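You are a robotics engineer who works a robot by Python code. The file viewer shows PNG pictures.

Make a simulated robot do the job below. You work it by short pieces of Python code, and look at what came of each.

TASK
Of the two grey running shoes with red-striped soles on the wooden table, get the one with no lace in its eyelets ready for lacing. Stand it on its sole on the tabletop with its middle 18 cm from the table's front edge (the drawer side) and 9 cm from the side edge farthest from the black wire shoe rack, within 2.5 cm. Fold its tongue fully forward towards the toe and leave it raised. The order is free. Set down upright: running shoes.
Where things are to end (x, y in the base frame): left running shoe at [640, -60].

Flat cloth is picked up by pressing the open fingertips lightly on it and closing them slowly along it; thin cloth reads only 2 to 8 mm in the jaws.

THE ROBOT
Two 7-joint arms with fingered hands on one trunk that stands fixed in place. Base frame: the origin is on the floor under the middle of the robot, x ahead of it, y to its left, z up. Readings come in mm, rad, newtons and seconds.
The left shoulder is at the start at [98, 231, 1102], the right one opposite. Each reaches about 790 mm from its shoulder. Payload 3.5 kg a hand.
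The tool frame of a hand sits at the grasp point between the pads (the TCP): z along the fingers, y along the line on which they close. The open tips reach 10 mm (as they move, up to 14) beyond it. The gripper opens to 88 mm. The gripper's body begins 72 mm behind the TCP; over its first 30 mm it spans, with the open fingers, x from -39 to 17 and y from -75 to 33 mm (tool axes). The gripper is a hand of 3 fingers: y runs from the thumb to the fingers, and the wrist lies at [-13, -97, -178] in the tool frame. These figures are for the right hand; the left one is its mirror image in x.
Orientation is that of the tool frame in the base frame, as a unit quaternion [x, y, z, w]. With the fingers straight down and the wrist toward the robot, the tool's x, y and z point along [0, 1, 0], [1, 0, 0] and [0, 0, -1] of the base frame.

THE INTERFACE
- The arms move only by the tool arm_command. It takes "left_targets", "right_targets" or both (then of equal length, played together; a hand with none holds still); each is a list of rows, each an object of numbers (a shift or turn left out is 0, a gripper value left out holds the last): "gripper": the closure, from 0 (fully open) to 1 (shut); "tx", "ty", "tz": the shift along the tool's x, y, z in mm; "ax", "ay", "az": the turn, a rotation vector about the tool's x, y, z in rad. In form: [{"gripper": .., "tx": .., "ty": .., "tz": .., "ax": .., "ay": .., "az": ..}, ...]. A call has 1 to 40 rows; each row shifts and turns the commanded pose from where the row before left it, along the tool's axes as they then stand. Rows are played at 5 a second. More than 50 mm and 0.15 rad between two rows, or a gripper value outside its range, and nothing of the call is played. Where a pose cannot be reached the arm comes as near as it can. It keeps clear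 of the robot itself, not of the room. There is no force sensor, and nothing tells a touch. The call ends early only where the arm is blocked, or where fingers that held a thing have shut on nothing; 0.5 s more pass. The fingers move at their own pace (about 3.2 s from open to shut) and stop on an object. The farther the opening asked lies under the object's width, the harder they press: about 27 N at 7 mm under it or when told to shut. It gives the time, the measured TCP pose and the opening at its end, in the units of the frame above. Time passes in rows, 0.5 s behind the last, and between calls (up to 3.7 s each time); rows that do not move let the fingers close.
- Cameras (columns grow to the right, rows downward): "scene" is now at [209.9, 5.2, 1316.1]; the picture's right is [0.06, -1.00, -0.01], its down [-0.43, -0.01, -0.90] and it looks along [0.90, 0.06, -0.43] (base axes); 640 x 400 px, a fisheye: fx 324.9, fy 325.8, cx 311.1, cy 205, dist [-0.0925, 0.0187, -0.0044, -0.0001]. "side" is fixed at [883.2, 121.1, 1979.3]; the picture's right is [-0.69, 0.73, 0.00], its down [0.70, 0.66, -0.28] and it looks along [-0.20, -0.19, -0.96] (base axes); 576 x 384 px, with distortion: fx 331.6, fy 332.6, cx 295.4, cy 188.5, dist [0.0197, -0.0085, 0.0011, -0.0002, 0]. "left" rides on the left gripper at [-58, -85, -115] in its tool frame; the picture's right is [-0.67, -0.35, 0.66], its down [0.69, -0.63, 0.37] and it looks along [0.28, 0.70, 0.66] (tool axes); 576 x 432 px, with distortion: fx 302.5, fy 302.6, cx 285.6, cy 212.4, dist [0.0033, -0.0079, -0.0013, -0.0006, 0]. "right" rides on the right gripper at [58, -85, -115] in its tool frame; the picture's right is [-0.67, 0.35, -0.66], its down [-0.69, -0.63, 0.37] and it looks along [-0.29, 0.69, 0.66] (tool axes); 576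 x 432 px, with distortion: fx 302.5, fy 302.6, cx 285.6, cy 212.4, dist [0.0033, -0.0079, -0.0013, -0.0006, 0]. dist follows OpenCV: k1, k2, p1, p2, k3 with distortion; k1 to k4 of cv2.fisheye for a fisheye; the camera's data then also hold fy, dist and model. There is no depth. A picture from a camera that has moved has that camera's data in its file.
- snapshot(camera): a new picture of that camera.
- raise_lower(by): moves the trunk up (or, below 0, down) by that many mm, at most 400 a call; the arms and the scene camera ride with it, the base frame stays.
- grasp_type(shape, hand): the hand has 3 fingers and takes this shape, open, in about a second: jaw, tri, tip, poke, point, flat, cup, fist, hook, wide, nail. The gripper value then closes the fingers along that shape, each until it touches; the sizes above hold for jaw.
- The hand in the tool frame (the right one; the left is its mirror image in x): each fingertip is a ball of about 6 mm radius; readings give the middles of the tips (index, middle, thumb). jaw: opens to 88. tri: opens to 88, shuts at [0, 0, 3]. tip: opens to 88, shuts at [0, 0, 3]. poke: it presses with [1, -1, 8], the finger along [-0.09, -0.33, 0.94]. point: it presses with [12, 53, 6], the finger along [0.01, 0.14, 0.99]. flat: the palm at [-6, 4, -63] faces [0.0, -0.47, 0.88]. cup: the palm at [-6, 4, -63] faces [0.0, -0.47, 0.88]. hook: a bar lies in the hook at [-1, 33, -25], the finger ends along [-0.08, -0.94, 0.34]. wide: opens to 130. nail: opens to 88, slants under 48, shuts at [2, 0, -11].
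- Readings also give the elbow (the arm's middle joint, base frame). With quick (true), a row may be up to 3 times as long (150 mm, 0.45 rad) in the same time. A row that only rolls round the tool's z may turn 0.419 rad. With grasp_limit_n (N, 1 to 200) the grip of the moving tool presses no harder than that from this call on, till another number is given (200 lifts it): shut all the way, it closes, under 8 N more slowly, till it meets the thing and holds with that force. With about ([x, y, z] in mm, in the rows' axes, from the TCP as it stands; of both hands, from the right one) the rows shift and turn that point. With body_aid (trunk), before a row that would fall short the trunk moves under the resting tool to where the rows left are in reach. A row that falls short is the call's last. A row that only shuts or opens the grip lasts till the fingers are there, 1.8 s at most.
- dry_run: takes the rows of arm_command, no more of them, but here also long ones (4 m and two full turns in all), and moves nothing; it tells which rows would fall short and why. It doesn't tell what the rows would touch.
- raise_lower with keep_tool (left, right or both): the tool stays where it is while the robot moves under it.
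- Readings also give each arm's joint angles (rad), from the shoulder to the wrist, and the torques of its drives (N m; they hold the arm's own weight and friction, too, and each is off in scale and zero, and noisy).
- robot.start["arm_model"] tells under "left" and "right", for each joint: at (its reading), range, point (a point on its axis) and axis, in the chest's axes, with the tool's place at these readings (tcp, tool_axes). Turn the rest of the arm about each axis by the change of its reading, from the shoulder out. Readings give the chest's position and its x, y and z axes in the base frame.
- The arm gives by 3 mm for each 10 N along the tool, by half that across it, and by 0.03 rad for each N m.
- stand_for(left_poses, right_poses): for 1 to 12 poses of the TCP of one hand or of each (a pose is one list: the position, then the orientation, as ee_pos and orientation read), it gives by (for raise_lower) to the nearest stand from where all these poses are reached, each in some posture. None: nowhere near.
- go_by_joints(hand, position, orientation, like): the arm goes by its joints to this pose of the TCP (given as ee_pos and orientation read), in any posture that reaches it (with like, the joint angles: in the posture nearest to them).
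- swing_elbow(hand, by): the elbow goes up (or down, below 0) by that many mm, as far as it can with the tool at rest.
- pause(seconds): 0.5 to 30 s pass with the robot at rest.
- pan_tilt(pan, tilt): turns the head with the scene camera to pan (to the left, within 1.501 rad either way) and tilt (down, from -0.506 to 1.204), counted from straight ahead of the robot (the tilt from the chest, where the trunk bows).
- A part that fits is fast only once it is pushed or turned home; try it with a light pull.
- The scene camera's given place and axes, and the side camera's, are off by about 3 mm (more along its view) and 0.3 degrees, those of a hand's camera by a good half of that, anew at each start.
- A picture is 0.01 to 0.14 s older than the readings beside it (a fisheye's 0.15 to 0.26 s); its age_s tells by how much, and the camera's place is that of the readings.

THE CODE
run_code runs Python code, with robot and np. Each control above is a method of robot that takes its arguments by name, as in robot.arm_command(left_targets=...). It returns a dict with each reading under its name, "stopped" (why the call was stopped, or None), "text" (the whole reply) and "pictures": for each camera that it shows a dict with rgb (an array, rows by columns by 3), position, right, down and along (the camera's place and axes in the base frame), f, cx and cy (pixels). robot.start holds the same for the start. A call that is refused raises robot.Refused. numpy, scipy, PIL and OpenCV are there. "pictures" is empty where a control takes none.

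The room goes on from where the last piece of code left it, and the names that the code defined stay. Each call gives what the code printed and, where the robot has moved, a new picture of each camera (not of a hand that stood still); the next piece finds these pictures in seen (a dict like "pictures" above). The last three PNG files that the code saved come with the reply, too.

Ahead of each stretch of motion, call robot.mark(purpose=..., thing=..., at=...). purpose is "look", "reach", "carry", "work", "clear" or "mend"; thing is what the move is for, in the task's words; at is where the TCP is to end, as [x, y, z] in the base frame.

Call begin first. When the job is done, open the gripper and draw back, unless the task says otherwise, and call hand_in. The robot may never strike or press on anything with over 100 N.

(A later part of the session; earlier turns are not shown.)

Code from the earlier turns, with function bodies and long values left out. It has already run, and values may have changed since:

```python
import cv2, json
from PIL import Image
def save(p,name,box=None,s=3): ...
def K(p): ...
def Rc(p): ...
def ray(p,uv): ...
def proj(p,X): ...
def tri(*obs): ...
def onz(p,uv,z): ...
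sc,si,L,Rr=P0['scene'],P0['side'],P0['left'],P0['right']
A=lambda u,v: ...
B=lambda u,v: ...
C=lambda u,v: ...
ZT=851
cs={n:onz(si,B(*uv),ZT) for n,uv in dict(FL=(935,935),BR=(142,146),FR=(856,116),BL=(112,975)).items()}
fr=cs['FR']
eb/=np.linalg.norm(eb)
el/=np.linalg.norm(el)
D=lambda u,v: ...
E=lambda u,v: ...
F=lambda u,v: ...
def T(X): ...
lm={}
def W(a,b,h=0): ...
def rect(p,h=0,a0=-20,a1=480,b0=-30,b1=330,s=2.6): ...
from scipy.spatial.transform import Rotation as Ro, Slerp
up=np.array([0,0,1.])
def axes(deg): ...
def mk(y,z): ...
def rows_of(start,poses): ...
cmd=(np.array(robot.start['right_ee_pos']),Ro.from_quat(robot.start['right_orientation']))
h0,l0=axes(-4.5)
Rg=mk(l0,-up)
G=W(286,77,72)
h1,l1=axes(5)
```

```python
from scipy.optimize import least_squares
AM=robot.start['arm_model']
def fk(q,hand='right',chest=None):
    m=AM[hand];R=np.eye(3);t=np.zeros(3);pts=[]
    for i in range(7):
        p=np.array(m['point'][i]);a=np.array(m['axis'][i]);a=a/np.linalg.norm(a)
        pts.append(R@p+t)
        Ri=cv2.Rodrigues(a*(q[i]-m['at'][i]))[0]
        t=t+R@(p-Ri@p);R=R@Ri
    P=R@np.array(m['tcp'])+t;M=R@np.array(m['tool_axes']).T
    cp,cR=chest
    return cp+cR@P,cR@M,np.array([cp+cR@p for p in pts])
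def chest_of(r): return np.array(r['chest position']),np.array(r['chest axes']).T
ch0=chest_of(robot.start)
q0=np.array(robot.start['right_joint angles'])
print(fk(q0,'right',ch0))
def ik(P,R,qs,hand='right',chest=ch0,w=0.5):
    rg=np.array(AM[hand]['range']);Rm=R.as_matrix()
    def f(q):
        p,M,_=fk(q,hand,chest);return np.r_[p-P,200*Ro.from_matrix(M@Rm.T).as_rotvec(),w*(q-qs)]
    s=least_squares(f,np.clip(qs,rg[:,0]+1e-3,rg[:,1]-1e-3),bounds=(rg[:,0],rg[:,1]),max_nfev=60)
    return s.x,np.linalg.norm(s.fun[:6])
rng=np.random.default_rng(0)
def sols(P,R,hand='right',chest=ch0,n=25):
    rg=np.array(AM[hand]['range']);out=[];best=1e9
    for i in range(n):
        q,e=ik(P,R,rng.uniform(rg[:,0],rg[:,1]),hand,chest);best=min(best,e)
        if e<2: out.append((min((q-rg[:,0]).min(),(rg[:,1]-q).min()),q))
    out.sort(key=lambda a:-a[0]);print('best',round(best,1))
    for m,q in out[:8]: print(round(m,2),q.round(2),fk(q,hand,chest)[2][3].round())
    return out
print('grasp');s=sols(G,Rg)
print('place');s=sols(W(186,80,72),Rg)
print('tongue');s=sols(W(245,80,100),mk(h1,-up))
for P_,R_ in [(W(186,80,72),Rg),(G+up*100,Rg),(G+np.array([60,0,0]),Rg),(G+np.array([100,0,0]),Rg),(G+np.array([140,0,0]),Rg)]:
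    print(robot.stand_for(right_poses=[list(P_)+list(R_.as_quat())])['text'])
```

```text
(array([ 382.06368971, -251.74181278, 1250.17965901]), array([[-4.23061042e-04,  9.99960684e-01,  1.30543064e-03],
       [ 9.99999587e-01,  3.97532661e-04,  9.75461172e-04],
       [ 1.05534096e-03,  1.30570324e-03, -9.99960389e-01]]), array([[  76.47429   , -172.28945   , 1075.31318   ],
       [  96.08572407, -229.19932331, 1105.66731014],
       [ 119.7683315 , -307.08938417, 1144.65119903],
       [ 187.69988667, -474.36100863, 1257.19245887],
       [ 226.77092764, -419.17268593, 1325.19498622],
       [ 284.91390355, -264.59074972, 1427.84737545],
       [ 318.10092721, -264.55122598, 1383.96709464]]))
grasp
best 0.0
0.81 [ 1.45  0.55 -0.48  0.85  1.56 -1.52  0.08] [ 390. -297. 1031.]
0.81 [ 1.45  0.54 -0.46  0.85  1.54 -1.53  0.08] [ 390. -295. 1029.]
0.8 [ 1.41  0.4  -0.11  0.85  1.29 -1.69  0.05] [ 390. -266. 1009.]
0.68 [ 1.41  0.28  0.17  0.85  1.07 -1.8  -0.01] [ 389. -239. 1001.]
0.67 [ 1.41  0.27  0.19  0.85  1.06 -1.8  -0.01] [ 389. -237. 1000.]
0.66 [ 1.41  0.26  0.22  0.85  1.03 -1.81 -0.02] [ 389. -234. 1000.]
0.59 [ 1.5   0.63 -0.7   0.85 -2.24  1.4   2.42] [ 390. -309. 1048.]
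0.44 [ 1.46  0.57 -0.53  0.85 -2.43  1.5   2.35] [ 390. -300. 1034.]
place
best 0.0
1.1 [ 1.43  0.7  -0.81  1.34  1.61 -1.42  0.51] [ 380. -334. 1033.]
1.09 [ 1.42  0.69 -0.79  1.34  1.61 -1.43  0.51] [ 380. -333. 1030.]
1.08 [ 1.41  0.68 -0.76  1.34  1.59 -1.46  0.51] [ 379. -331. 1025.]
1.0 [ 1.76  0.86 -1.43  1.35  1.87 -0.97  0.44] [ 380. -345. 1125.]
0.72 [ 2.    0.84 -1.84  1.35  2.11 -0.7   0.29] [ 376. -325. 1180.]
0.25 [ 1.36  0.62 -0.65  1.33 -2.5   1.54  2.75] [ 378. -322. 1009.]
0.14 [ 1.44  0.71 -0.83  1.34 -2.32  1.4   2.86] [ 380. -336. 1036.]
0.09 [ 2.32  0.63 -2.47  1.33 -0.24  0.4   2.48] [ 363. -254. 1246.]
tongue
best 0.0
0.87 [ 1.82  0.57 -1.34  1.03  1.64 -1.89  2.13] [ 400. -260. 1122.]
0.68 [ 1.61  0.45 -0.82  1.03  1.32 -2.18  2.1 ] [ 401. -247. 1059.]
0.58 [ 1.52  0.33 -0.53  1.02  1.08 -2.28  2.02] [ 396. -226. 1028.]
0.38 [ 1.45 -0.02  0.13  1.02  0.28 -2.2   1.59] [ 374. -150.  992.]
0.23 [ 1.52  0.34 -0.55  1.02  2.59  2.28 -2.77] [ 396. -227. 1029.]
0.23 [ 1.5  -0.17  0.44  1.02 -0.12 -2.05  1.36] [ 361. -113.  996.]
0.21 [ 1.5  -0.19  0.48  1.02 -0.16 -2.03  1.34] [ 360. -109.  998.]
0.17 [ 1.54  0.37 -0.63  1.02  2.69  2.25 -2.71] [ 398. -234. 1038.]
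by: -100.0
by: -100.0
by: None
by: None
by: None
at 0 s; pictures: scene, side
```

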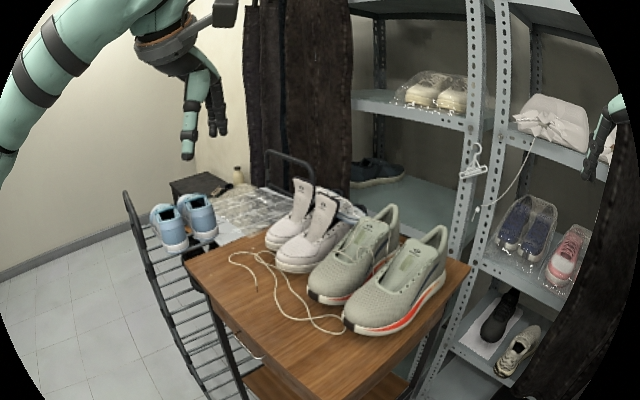

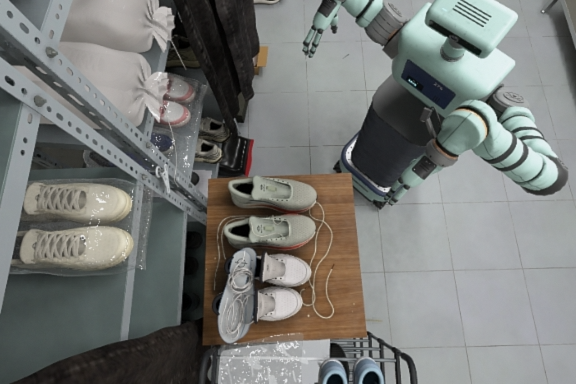

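```python
PG=G+up*95-l0*10-h0*25
qg,e=ik(PG,Rg,np.array([1.6,0.6,-0.7,0.85,1.6,-1.5,0.2]));print(PG,qg.round(2),e)
def sweep(qa,qb):
    for s in np.linspace(0,1,11):
        p,M,pts=fk(qa+(qb-qa)*s,'right',ch0)
        print(round(s,1),'tcp',p.round(),'z',M[:,2].round(2),'y',M[:,1].round(2),'cam',(p+M@[58,-85,-115]).round(),'wrist',pts[5].round(),'elb',pts[3].round())
sweep(q0,qg)
print('post/curtain')
print(tri((sc,(479,208)),(Rr,(319,164))))
save(si,'a.png',(100,0,460,240),3.6)
save(sc,'b.png',(420,0,640,400),3)
```

```text
[ 698.01122936 -134.35074415 1018.        ] [ 1.61  0.69 -0.65  0.99  1.79 -1.64  0.3 ] 0.0005846876998089756
0.0 tcp [ 382. -252. 1250.] z [ 0.  0. -1.] y [1. 0. 0.] cam [ 297. -194. 1365.] wrist [ 285. -265. 1428.] elb [ 188. -474. 1257.]
0.1 tcp [ 398. -173. 1266.] z [-0.08  0.33 -0.94] y [ 0.99  0.13 -0.04] cam [ 316. -167. 1397.] wrist [ 317. -255. 1433.] elb [ 214. -460. 1261.]
0.2 tcp [ 398.  -94. 1309.] z [-0.26  0.68 -0.69] y [ 0.96  0.24 -0.13] cam [ 342. -152. 1440.] wrist [ 352. -247. 1434.] elb [ 241. -446. 1259.]
0.3 tcp [ 402.  -41. 1382.] z [-0.42  0.89 -0.18] y [ 0.89  0.37 -0.27] cam [ 385. -159. 1481.] wrist [ 389. -239. 1429.] elb [ 268. -430. 1252.]
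0.4 tcp [ 437.  -35. 1466.] z [-0.38  0.82  0.43] y [ 0.73  0.55 -0.4 ] cam [ 452. -185. 1497.] wrist [ 427. -231. 1417.] elb [ 294. -415. 1240.]
0.5 tcp [ 518.  -71. 1520.] z [-0.04  0.48  0.88] y [ 0.5   0.77 -0.4 ] cam [ 530. -216. 1469.] wrist [ 466. -226. 1399.] elb [ 318. -399. 1224.]
0.6 tcp [ 627. -126. 1505.] z [0.47 0.05 0.88] y [ 0.29  0.94 -0.2 ] cam [ 596. -232. 1397.] wrist [ 504. -221. 1374.] elb [ 340. -382. 1203.]
0.7 tcp [ 726. -170. 1413.] z [ 0.87 -0.26  0.41] y [0.25 0.96 0.1 ] cam [ 630. -223. 1304.] wrist [ 542. -217. 1341.] elb [ 359. -366. 1178.]
0.8 tcp [ 775. -183. 1270.] z [ 0.91 -0.33 -0.27] y [0.4  0.87 0.3 ] cam [ 629. -197. 1223.] wrist [ 577. -214. 1301.] elb [ 374. -350. 1150.]
0.9 tcp [ 760. -165. 1126.] z [ 0.55 -0.19 -0.81] y [0.63 0.73 0.26] cam [ 612. -168. 1167.] wrist [ 608. -211. 1252.] elb [ 385. -333. 1119.]
1.0 tcp [ 698. -134. 1018.] z [ 0. -0. -1.] y [0.75 0.66 0.  ] cam [ 596. -147. 1133.] wrist [ 634. -208. 1196.] elb [ 391. -316. 1087.]
post/curtain
(array([ 869.9, -365.6, 1000.3]), [array([0.1, 0.2]), array([ 0.1, -0.3])])
at 0 s; pictures: a.png, b.png
```

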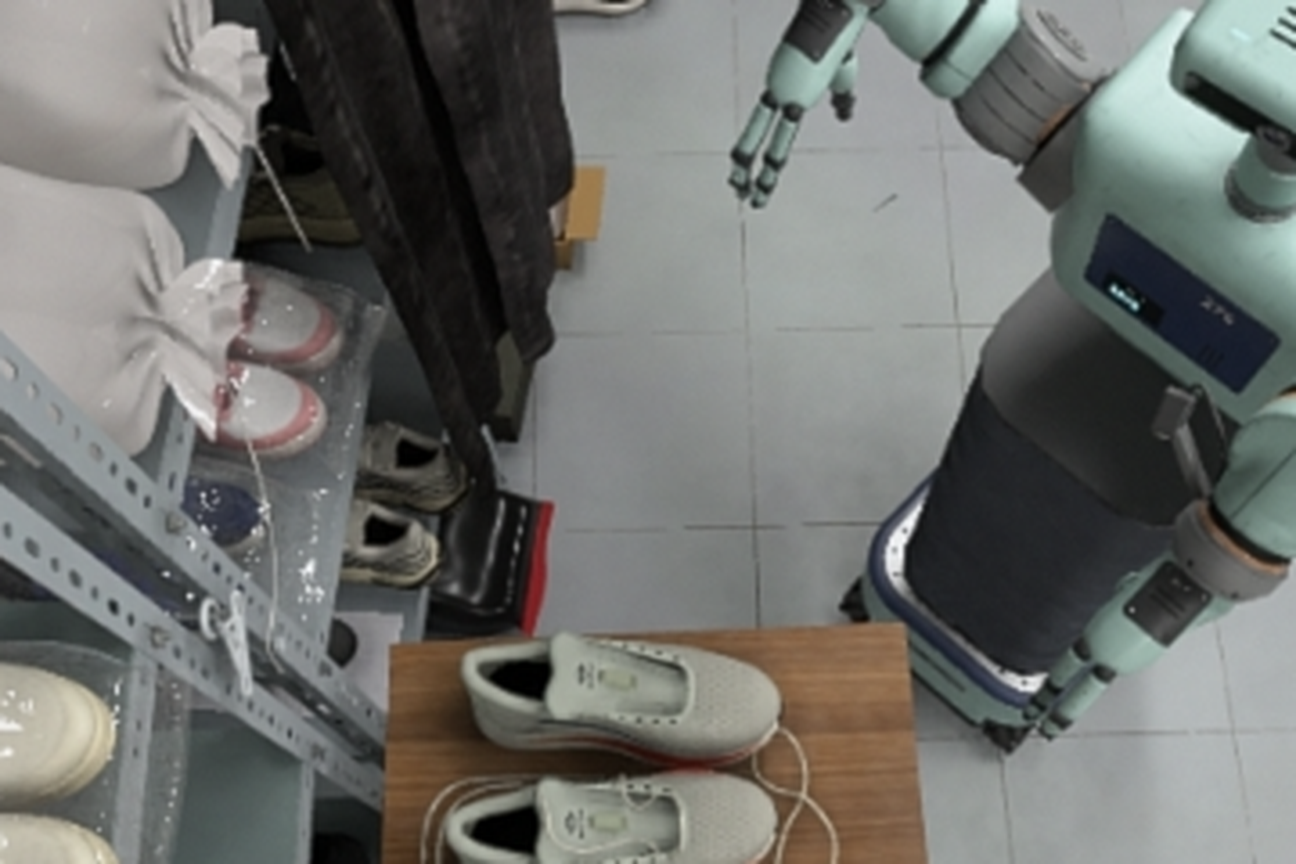

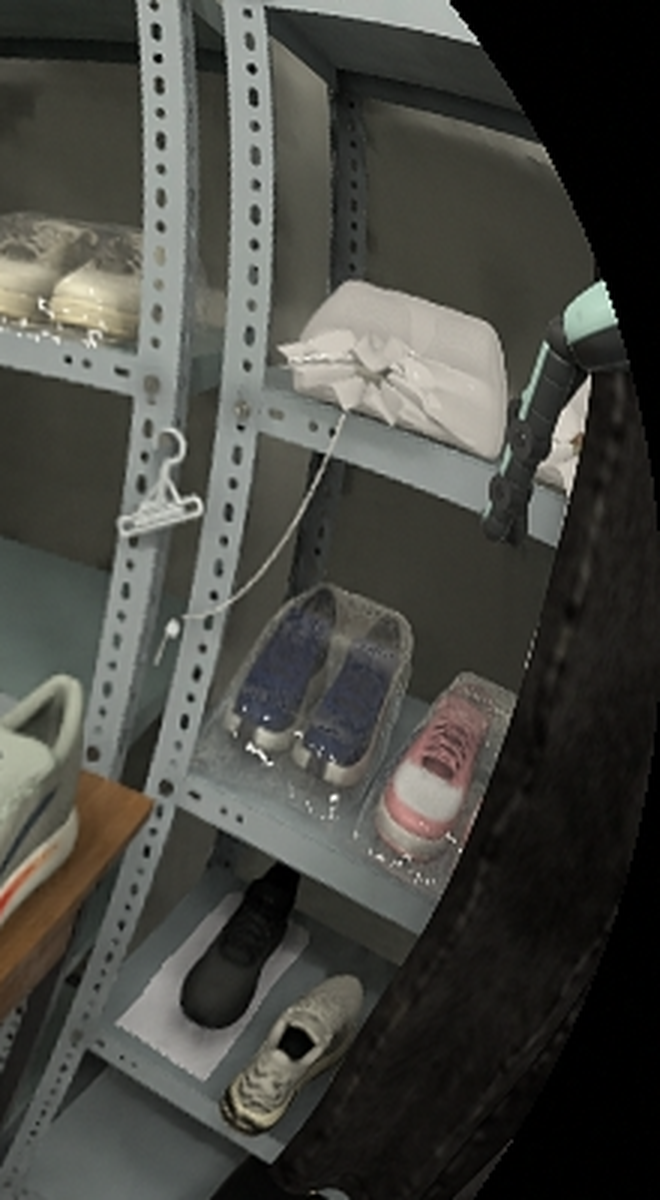

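```python
PG=G+up*135-l0*15-h0*35
qg,e=ik(PG,Rg,np.array([1.65,0.7,-0.8,0.95,1.7,-1.5,0.3]));print(PG,qg.round(2),e)
robot.mark(purpose='reach',thing='the unlaced grey running shoe',at=[float(v) for v in G])
r=robot.grasp_type(shape='wide',hand='right')
try:
    r=robot.go_by_joints(hand='right',position=[float(v) for v in PG],orientation=[float(v) for v in Rg.as_quat()],like=[float(v) for v in qg])
    cmd=(PG.copy(),Rg)
except robot.Refused as ex: print('refused',ex)
print(r['text'])
```

```text
[ 687.64391135 -130.16520748 1058.        ] [ 1.71  0.74 -0.76  1.    1.9  -1.65  0.36] 0.00043493644127752583
t: 5.8
left_ee_pos: [545.7, 146.7, 1237.5]
left_orientation: [0.706, 0.708, -0.001, 0.0]
left_grip_width: 87.6
left_shape: jaw
left_fingertips: [[-5.6, 49.1, 2.1], [8.7, 50.1, 3.2], [1.5, -50.1, 1.2]]
left_joint angles: [2.243, 1.061, -1.108, 1.475, 2.283, -2.162, 1.672]
left_joint torques: [10.63, 1.82, 4.6, -2.2, -0.27, -0.04, 0.08]
left_elbow: [315.1, 363.6, 1263.5]
right_ee_pos: [688.5, -129.9, 1057.2]
right_orientation: [0.411, 0.912, 0.0, -0.002]
right_grip_width: 129.6
right_shape: wide
right_fingertips: [[5.1, 70.4, -11.2], [-8.9, 71.0, -11.2], [0.2, -70.1, -13.0]]
right_joint angles: [1.703, 0.738, -0.731, 1.011, 1.894, -1.67, 0.374]
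right_joint torques: [16.25, 4.34, 4.34, 1.43, 0.05, 0.41, 0.03]
right_elbow: [388.3, -318.1, 1117.2]
trunk travel left (down, up): [-164.0, 290.0]
chest position: [42.0, 0.4, 1083.9]
chest axes: [[0.9743, 0.0, -0.2253], [0.0, 1.0, -0.0001], [0.2253, 0.0001, 0.9743]]
head pan, tilt: [0.063, 0.216]
at 6 s; pictures: scene, right, side
```

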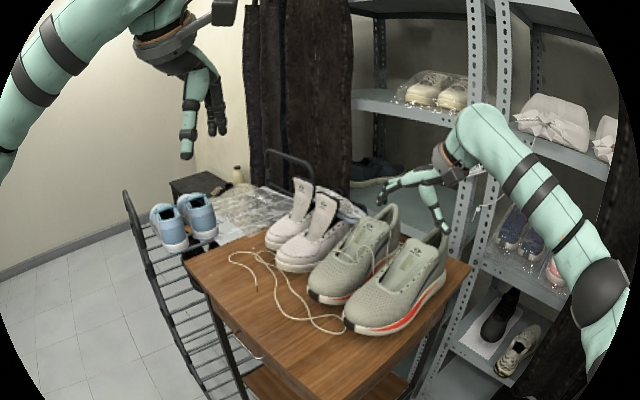

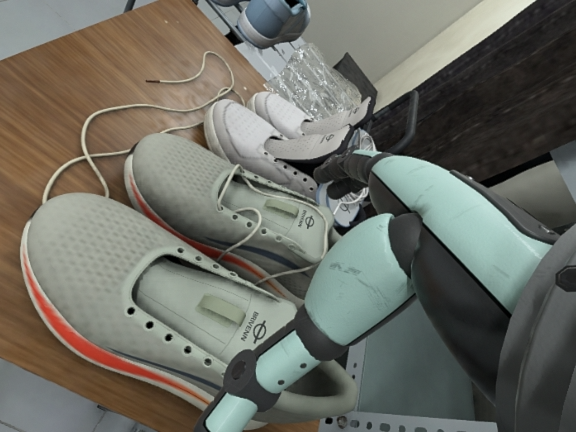

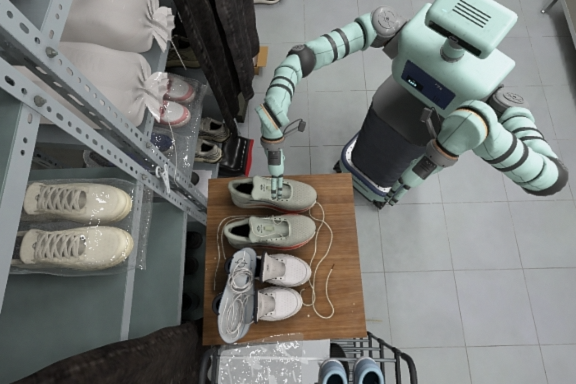

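```python
R1=seen['right']
save(R1,'a.png',(0,140,380,432),3.6)
for n,X in lm.items(): print(n,((proj(R1,X)[0]+.5-[0,140])*3.6).round())
```

```text
logo [938. 693.]
eyeR1 [472. 621.]
eyeL1 [649. 403.]
eyeR2 [539. 678.]
eyeR3 [608. 725.]
eyeR4 [679. 769.]
eyeL2 [715. 427.]
eyeL3 [778. 455.]
toe [163. 259.]
heeltop [1284.  929.]
notch [1029.  749.]
earR [952. 923.]
earL [1067.  615.]
throat [500. 470.]
at 6 s; pictures: a.png
```

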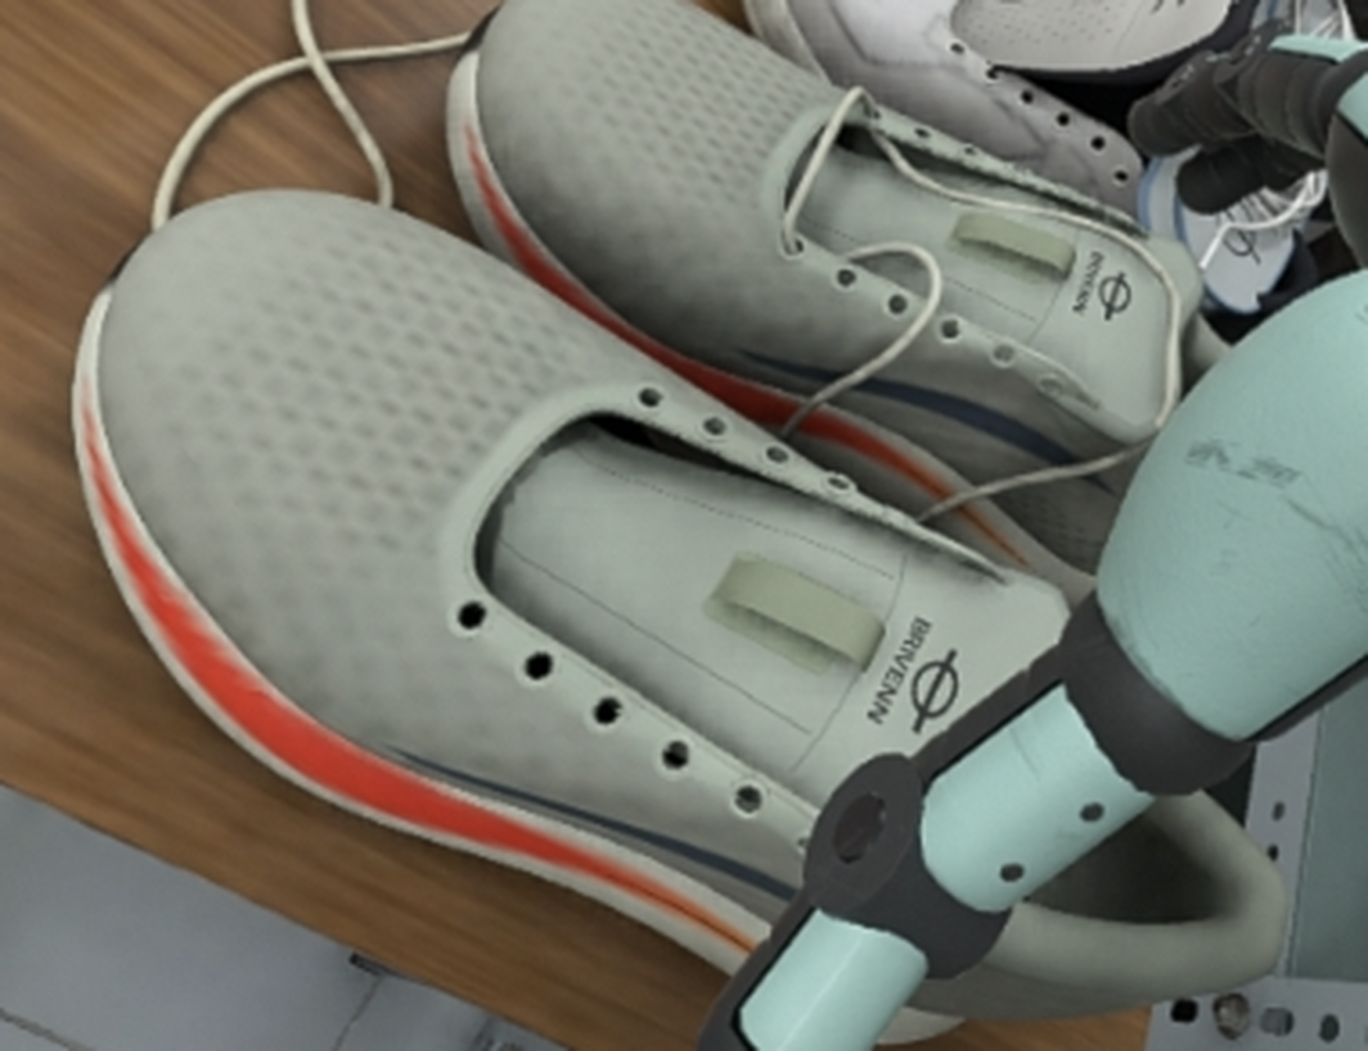

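```python
H=lambda u,v:(u/3.6-.5,140+v/3.6-.5)
for n,obs in dict(
 logo=[(R1,H(935,690)),(si,F(510,245)),(Rr,D(868,550))],
 eyeR1=[(R1,H(470,615)),(si,F(800,193)),(Rr,D(581,629))],
 eyeL1=[(R1,H(649,398)),(si,F(793,390)),(Rr,D(571,467))],
 eyeR2=[(R1,H(538,665)),(si,F(748,180)),(Rr,D(639,636))],
 eyeR3=[(R1,H(607,710)),(si,F(697,168)),(Rr,D(695,641))],
 eyeR4=[(R1,H(675,754)),(si,F(644,158)),(Rr,D(749,644))],
 eyeR5=[(R1,H(748,798)),(Rr,D(803,647))],
 eyeL2=[(R1,H(713,427)),(si,F(740,389)),(Rr,D(627,467))],
 eyeL3=[(R1,H(776,454)),(si,F(687,386)),(Rr,D(679,465))],
 eyeL4=[(R1,H(838,483)),(si,F(634,380))],
 stripeF=[(R1,H(375,744)),(Rr,D(575,741))],
 loopF=[(R1,H(727,580)),(Rr,D(706,543))],
 loopB=[(R1,H(875,645)),(Rr,D(820,538))],
 oEye1=[(R1,H(794,245)),(Rr,D(577,319))],
 oEye4=[(R1,H(950,329)),(Rr,D(728,328))],
 oEye5=[(R1,H(1003,354)),(Rr,D(778,329))],
 oStripe=[(R1,H(735,352)),(Rr,D(570,428))],
 cross=[(R1,H(313,58)),(Rr,D(77,341))],
 ).items():
    X,e=tri(*obs); lm[n]=X; print(n,X,T(X),e)
def smooth(way,n,g=None):
    # way: list of (pos,R); eased spline through the waypoints
    from scipy.interpolate import PchipInterpolator
    P=np.array([w[0] for w in way]);Rs=Ro.concatenate([w[1] for w in way])
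    d=np.linalg.norm(np.diff(P,axis=0),axis=1)+np.array([(Rs[i].inv()*Rs[i+1]).magnitude()*120 for i in range(len(way)-1)])+1e-6
    s=np.r_[0,np.cumsum(d)];s/=s[-1]
    t=np.linspace(0,1,n+1)[1:];u=np.clip(0.5*t+0.5*(3*t*t-2*t**3),0,1)
    pp=PchipInterpolator(s,P)(u);rr=Slerp(s,Rs)(u)
    return [(pp[i],rr[i],g) for i in range(n)]
def go(poses,**kw):
    global cmd,last
    last=robot.arm_command(right_targets=rows_of(cmd,poses),**kw)
    if last['stopped']: cmd=(np.array(last['right_ee_pos']),Ro.from_quat(last['right_orientation']));print(last['text'])
    else: cmd=(np.array(poses[-1][0]),poses[-1][1])
    print('stopped',last['stopped'],'t',last['t'],'pos',last['right_ee_pos'],'T',T(last['right_ee_pos']),'cmd',T(cmd[0]),'w',last['right_grip_width'],'q',last['right_joint angles'],'tq',last['right_joint torques'],'tips',last['right_fingertips'])
    return last
print(robot.dry_run(right_targets=rows_of(cmd,smooth([cmd,(G+up*62,Rg),(G,Rg)],10,0.18)))['text'])
```

```text
logo [ 738.7 -165.8  968.4] [311.5  75.  117.4] [array([0.8, 1.1]), array([0.2, 0.2]), array([-0.1, -0. ])]
eyeR1 [ 661.4 -124.9  929.6] [227.5  50.6  78.6] [array([0.5, 1.5]), array([0.3, 0.1]), array([-0. , -0.2])]
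eyeL1 [706.9 -84.5 929.6] [232.1 111.3  78.6] [array([0.6, 0.7]), array([0.2, 0. ]), array([-0.1, -0.1])]
eyeR2 [ 670.5 -137.8  935.6] [243.   47.7  84.6] [array([0.6, 1.3]), array([0.2, 0.1]), array([-0.1, -0.1])]
eyeR3 [ 679.7 -149.9  941.9] [258.   45.4  90.9] [array([0.5, 1.5]), array([0.2, 0.1]), array([-0.2, -0.2])]
eyeR4 [ 689.3 -161.8  947.8] [273.2  43.5  96.8] [array([1.2, 1.4]), array([0.3, 0.1]), array([-0.2, -0. ])]
eyeR5 [ 699.1 -173.4  954.1] [288.3  42.  103.1] [array([0.7, 0.9]), array([-0.4, -0.1])]
eyeL2 [718.5 -95.  935.7] [247.7 111.8  84.7] [array([0.9, 0.9]), array([0.2, 0. ]), array([-0.3, -0.1])]
eyeL3 [ 729.5 -105.1  942.5] [262.7 112.2  91.5] [array([1., 1.]), array([0.3, 0.1]), array([-0.2, -0. ])]
eyeL4 [ 739.8 -115.7  949.4] [277.4 111.8  98.4] [array([0.9, 1.1]), array([0.4, 0.1])]
stripeF [ 649.  -144.3  901.4] [232.1  28.   50.4] [array([0.9, 2.2]), array([-0.9, -0.6])]
loopF [ 705.9 -130.5  949.9] [263.4  77.5  98.9] [array([0.1, 0.1]), array([-0., -0.])]
loopB [ 727.4 -152.6  966.8] [294.2  76.6 115.8] [array([0.6, 0.7]), array([-0.4, -0.1])]
oEye1 [753.  -47.8 934.2] [239.7 169.7  83.2] [array([-0.1,  0.9]), array([-0.2, -0.5])]
oEye4 [783.3 -80.3 953.1] [284.1 167.5 102.1] [array([0. , 0.5]), array([-0.2, -0.2])]
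oEye5 [791.2 -91.4 962.4] [297.5 165.  111.4] [array([0.1, 0.7]), array([-0.2, -0.3])]
oStripe [751.3 -65.2 896.1] [250.6 156.   45.1] [array([0. , 0.1]), array([-0.1, -0.1])]
cross [663.6  41.2 859. ] [113.6 171.4   8. ] [array([-0.,  0.]), array([-0., -0.])]
every row is in reach
right fingertips at the last pose, as now bent (base frame): [[772.0, -96.0, 935.0], [781.0, -106.0, 934.0], [669.0, -193.0, 936.0]]
at 6 s; pictures: scene, side
```

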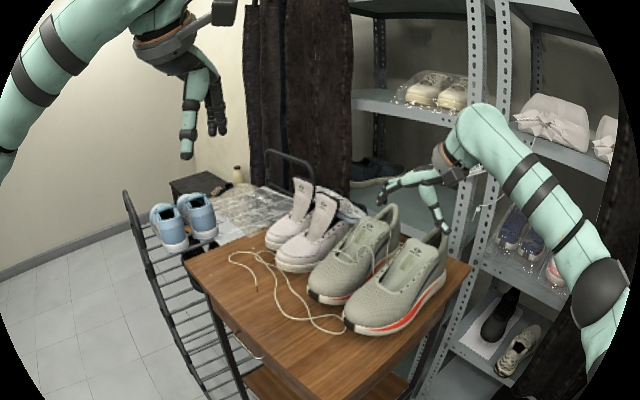

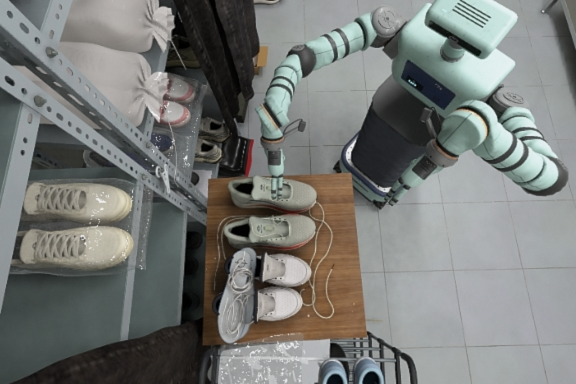

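```python
G=W(290,75,70)
robot.mark(purpose='reach',thing='the unlaced grey running shoe',at=[float(v) for v in G])
r=go(smooth([cmd,(G+up*65,Rg),(G,Rg)],11,0.21))
save(r['pictures']['right'],'a.png',None,2.2)
save(r['pictures']['scene'],'b.png',(290,160,500,360),5)
```

```text
stopped None t 8.9 pos [723.4, -150.8, 919.9] T [290.1  75.1  68.9] cmd [290.1  75.3  70. ] w 101.3 q [1.494, 0.649, -0.716, 0.881, 1.716, -1.401, 0.086] tq [16.77, 5.48, 4.37, 2.36, 0.19, 0.36, 0.06] tips [[5.3, 56.6, -1.7], [-9.3, 58.0, -0.8], [-0.2, -56.6, -2.8]]
Traceback (most recent call last):
  File "code11", line 5, in <module>
    save(r['pictures']['right'],'a.png',None,2.2)
         ~~~~~~~~~~~~~^^^^^^^^^
KeyError: 'right'
at 9 s; pictures: scene, right, side
```

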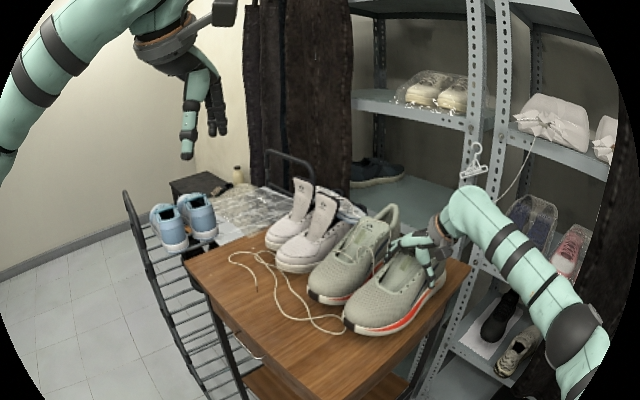

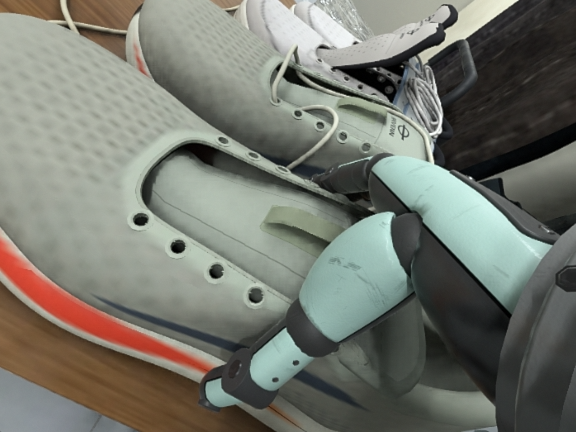

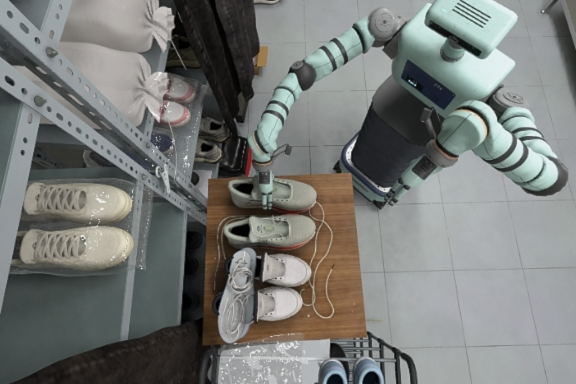

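```python
R2=seen['right']
r=go([(G,Rg,0.6),(G,Rg,0.6)],grasp_limit_n=20)
def snap(c): return robot.snapshot(camera=c)['pictures'][c]
R3=snap('right');save(R3,'a.png',None,2.2)
save(snap('left'),'b.png',(400,0,576,230),5)
```

```text
stopped None t 10.4 pos [722.7, -150.5, 922.5] T [289.4  74.9  71.5] cmd [290.1  75.3  70. ] w 72.4 q [1.501, 0.646, -0.717, 0.874, 1.717, -1.408, 0.093] tq [14.36, 4.51, 2.68, 0.89, -0.13, -0.04, -0.08] tips [[5.6, 43.7, 3.2], [-9.1, 41.1, 2.5], [0.8, -48.4, 1.2]]
at 10 s; pictures: scene, right, side, a.png, b.png
```

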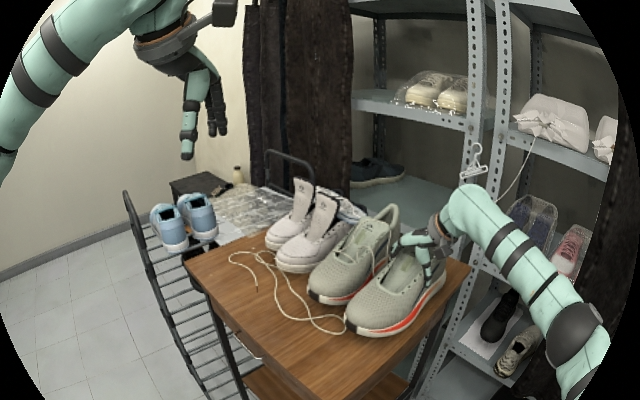

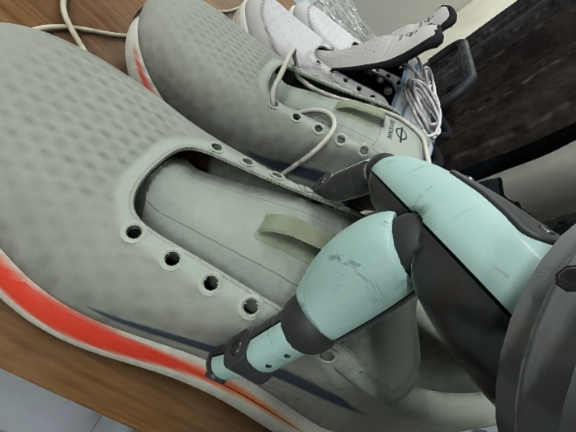

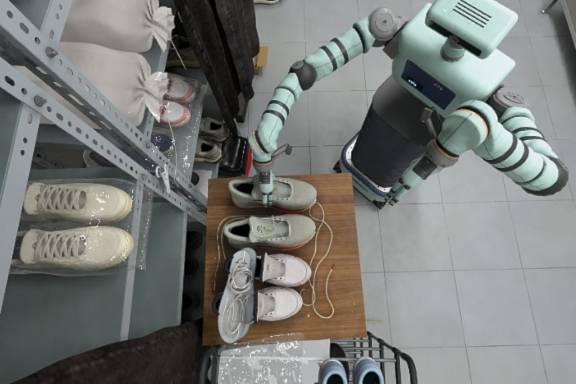

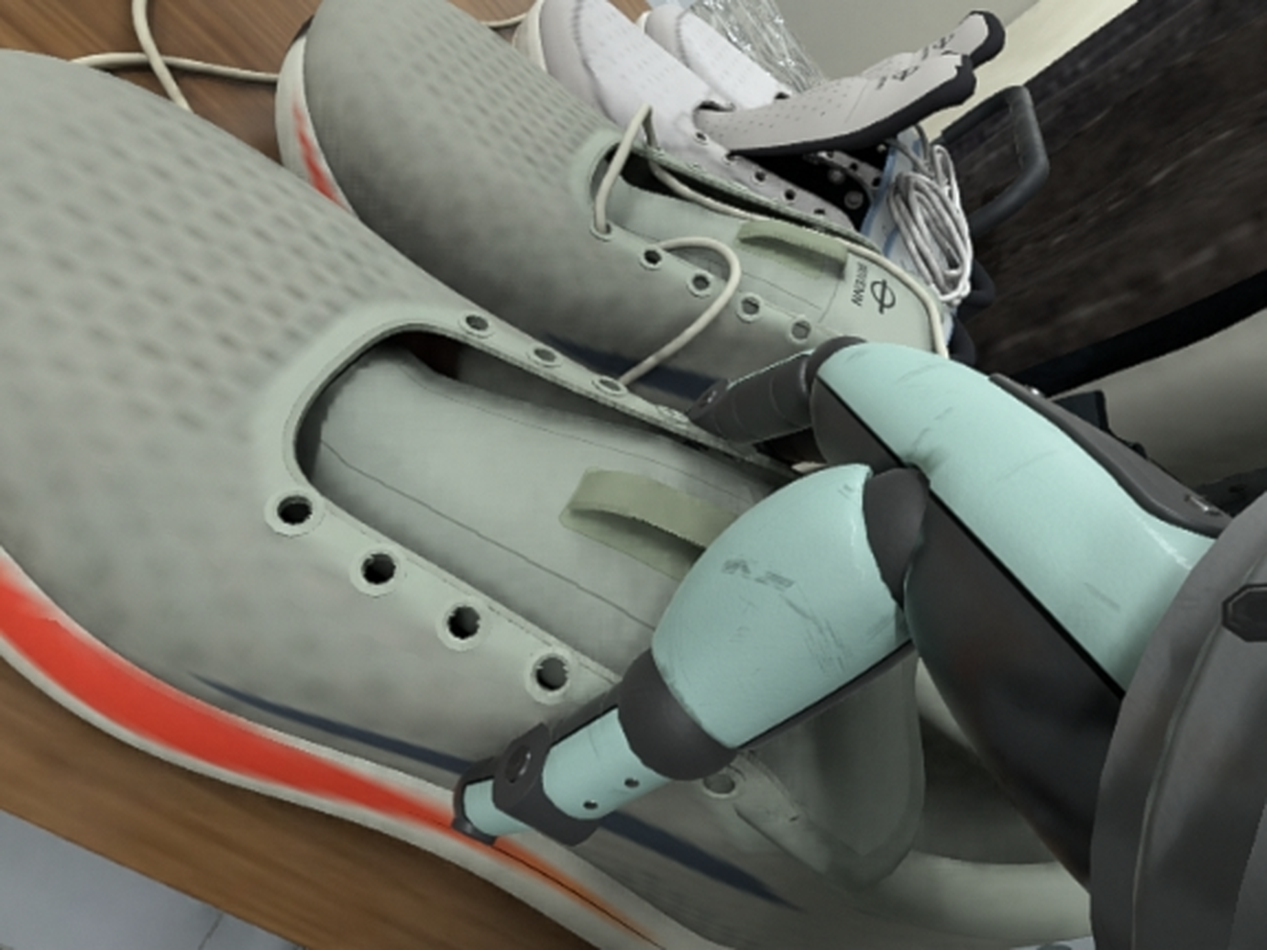

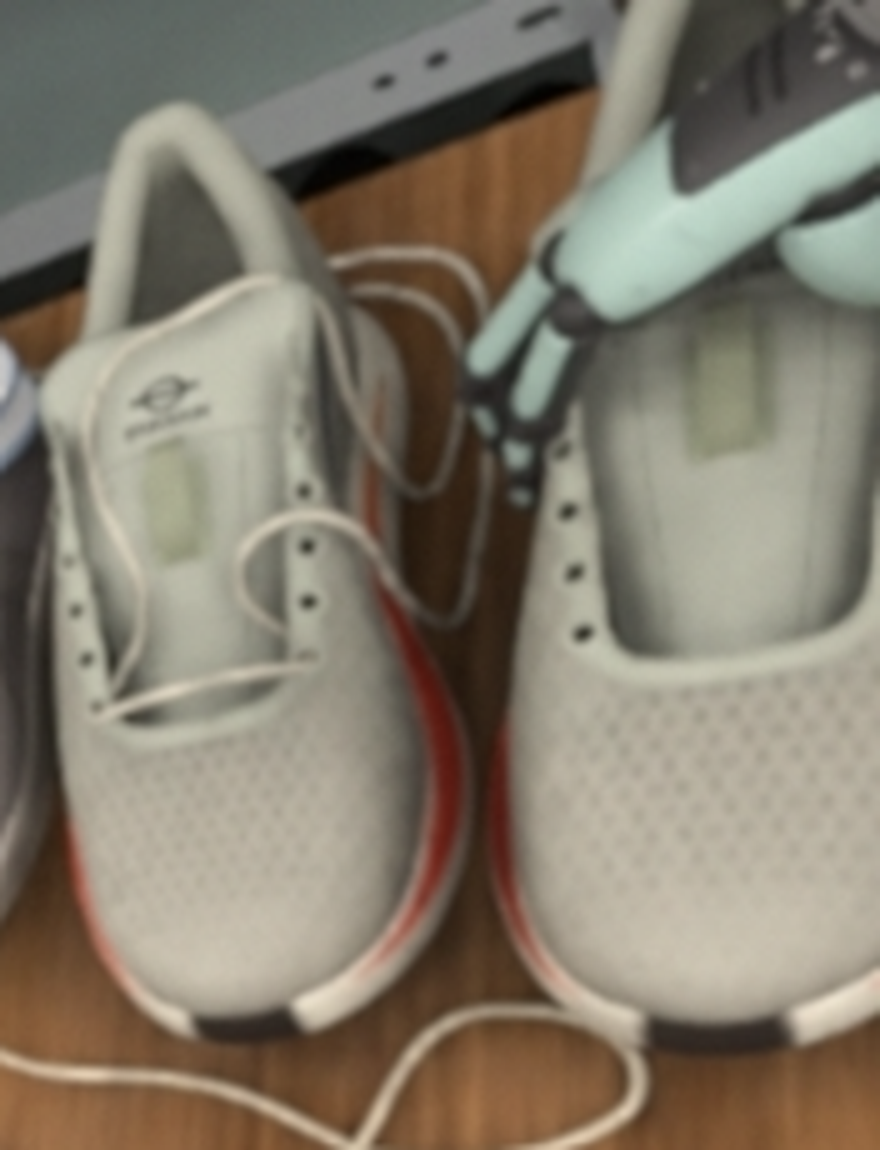

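```python
mid0=W(277,77,0)
def hold_pose(a,b,dz,dyaw):
    Rz=Ro.from_rotvec(up*np.radians(dyaw))
    return (W(a,b,dz)+Rz.apply(G-mid0),Rz*Rg)
END=hold_pose(175,80,1,6)
way=[cmd,hold_pose(272,73,17,1),hold_pose(225,58,22,6),hold_pose(180,52,10,10)]
ps=smooth(way,11)
print(robot.dry_run(right_targets=rows_of(cmd,ps+[END]))['text'])
robot.mark(purpose='carry',thing='the unlaced grey running shoe',at=[float(v) for v in END[0]])
r=go(ps)
R4=snap('right');save(R4,'a.png',None,2.2)
save(snap('left'),'b.png',(400,60,576,330),4.5)
save(snap('scene'),'c.png',(260,200,480,400),5)
```

```text
every row is in reach
right fingertips at the last pose, as now bent (base frame): [[680.0, -41.0, 919.0], [687.0, -53.0, 919.0], [620.0, -111.0, 921.0]]
stopped None t 13.1 pos [639.2, -99.7, 930.1] T [194.   53.2  79.1] cmd [193.2  52.5  80. ] w 74.4 q [1.395, 0.777, -0.756, 1.389, 1.772, -1.463, 0.316] tq [16.94, 5.6, 6.84, 1.83, 0.24, 0.52, 0.08] tips [[5.2, 46.6, 3.5], [-9.2, 42.5, 3.8], [0.7, -46.6, 2.4]]
at 13 s; pictures: scene, right, side, a.png, b.png, c.png
```

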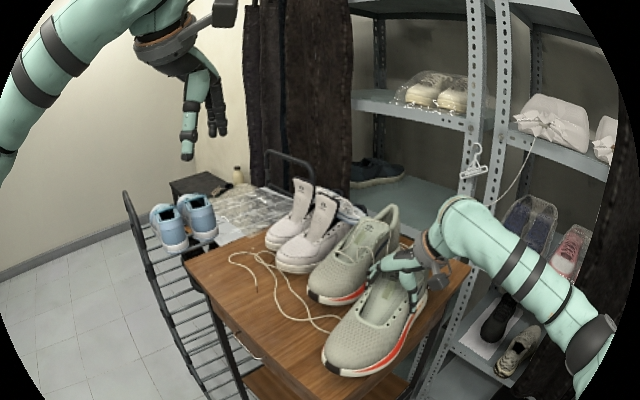

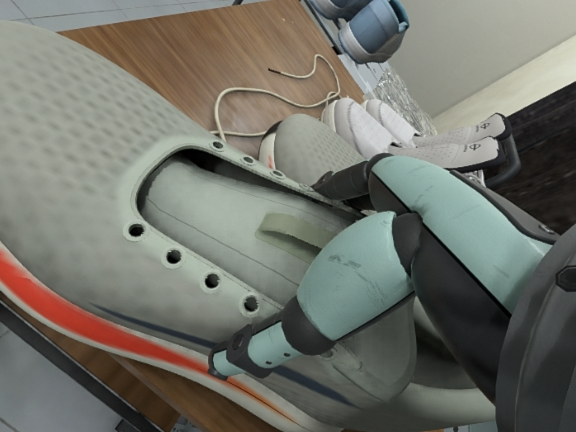

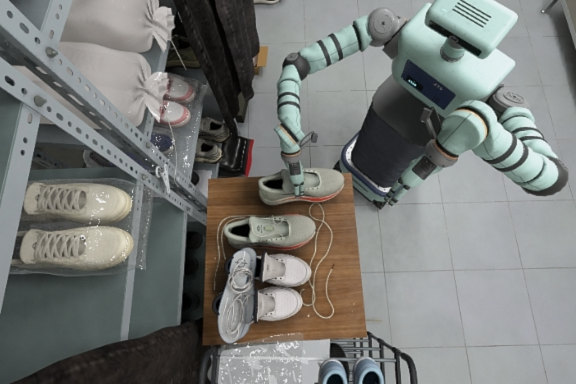

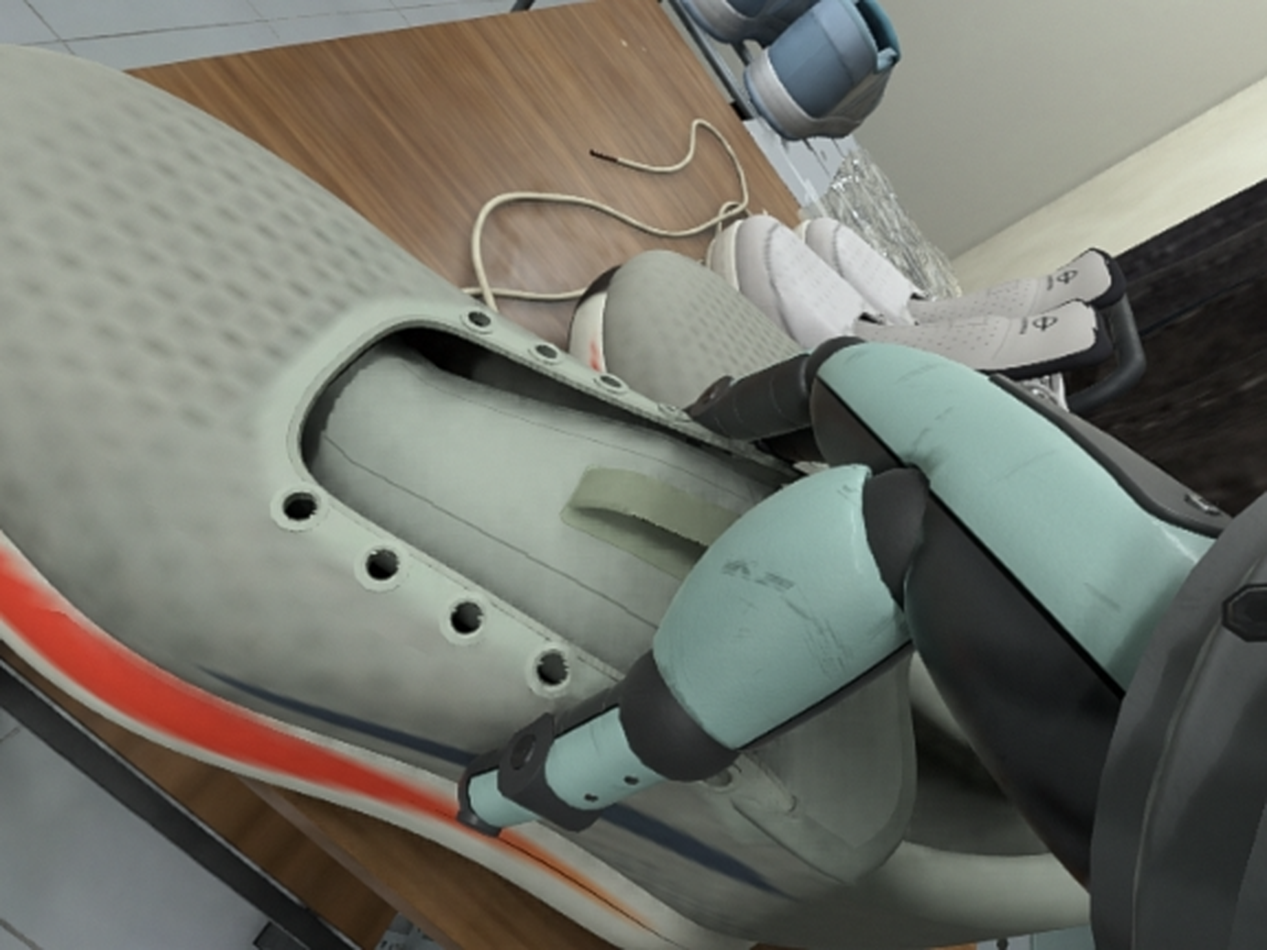

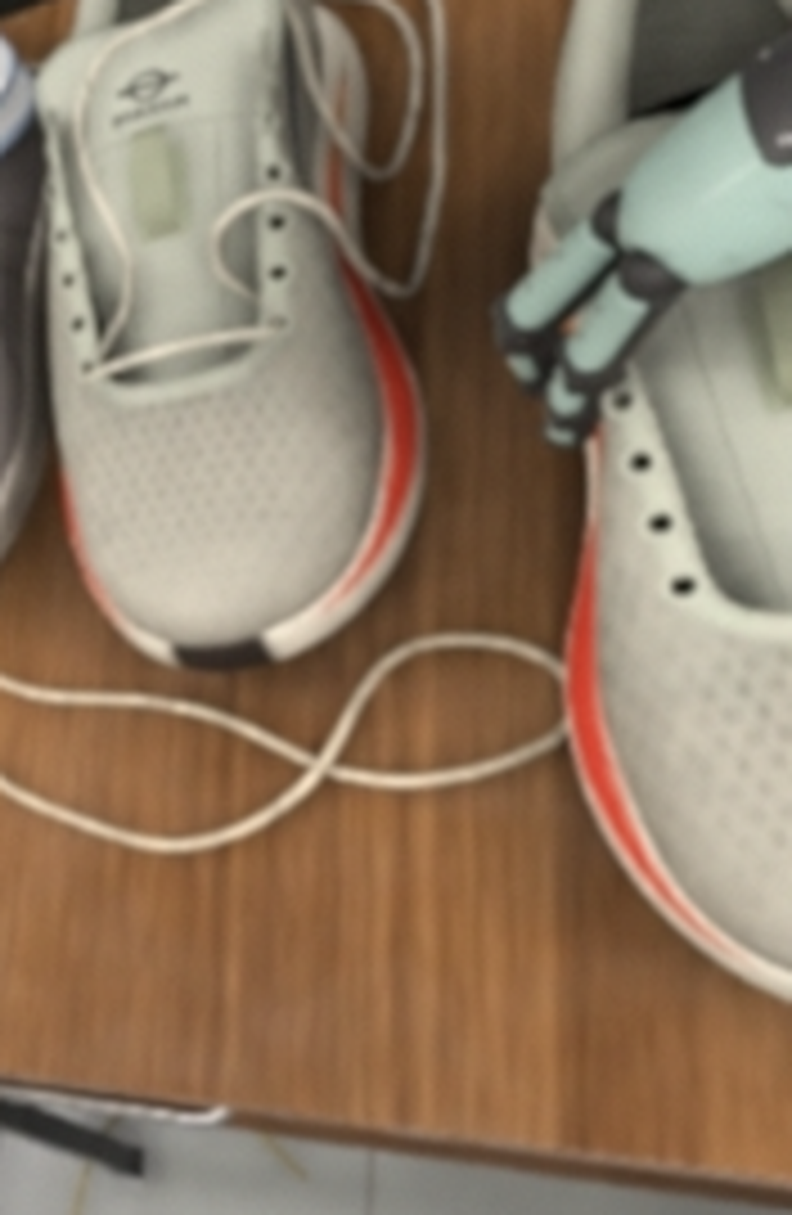

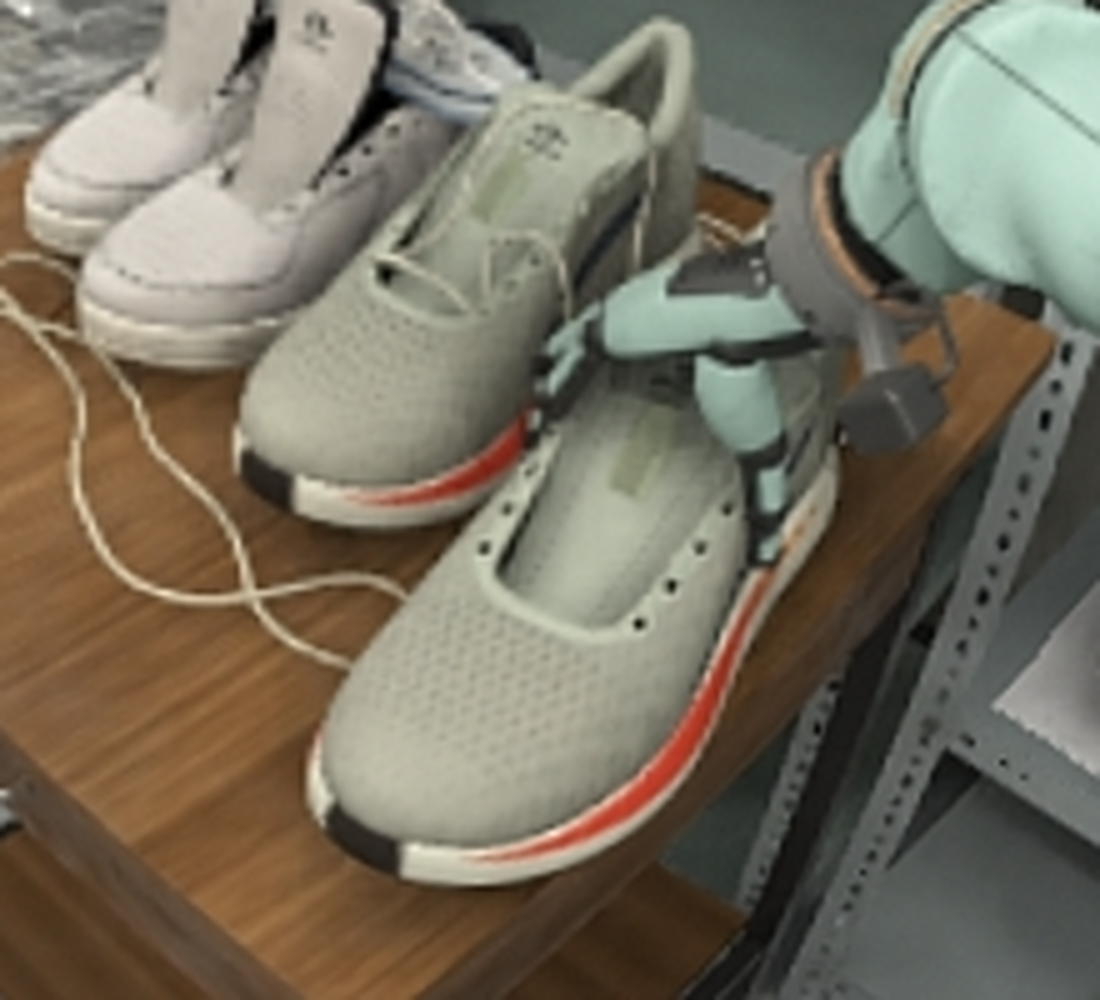

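```python
END=hold_pose(175,80,1.5,6)
robot.mark(purpose='carry',thing='the unlaced grey running shoe',at=[float(v) for v in END[0]])
r=go(smooth([cmd,hold_pose(179,52,2.3,10),hold_pose(177,65,2,8),END],9))
R5=snap('right');save(R5,'a.png',None,2.2)
save(snap('left'),'b.png',(400,60,576,330),4.5)
Image.fromarray(rect(snap('side'),20)).save('c.png')
```

```text
stopped None t 15.3 pos [653.1, -76.9, 924.4] T [188.2  79.3  73.4] cmd [188.2  79.6  71.5] w 78.7 q [1.431, 0.696, -0.787, 1.302, 1.695, -1.429, 0.367] tq [15.28, 4.19, 5.2, 1.73, -0.01, 0.78, 0.09] tips [[3.8, 49.0, 2.6], [-10.1, 40.8, 4.1], [0.7, -46.6, 2.4]]
at 15 s; pictures: scene, right, side, a.png, b.png, c.png
```

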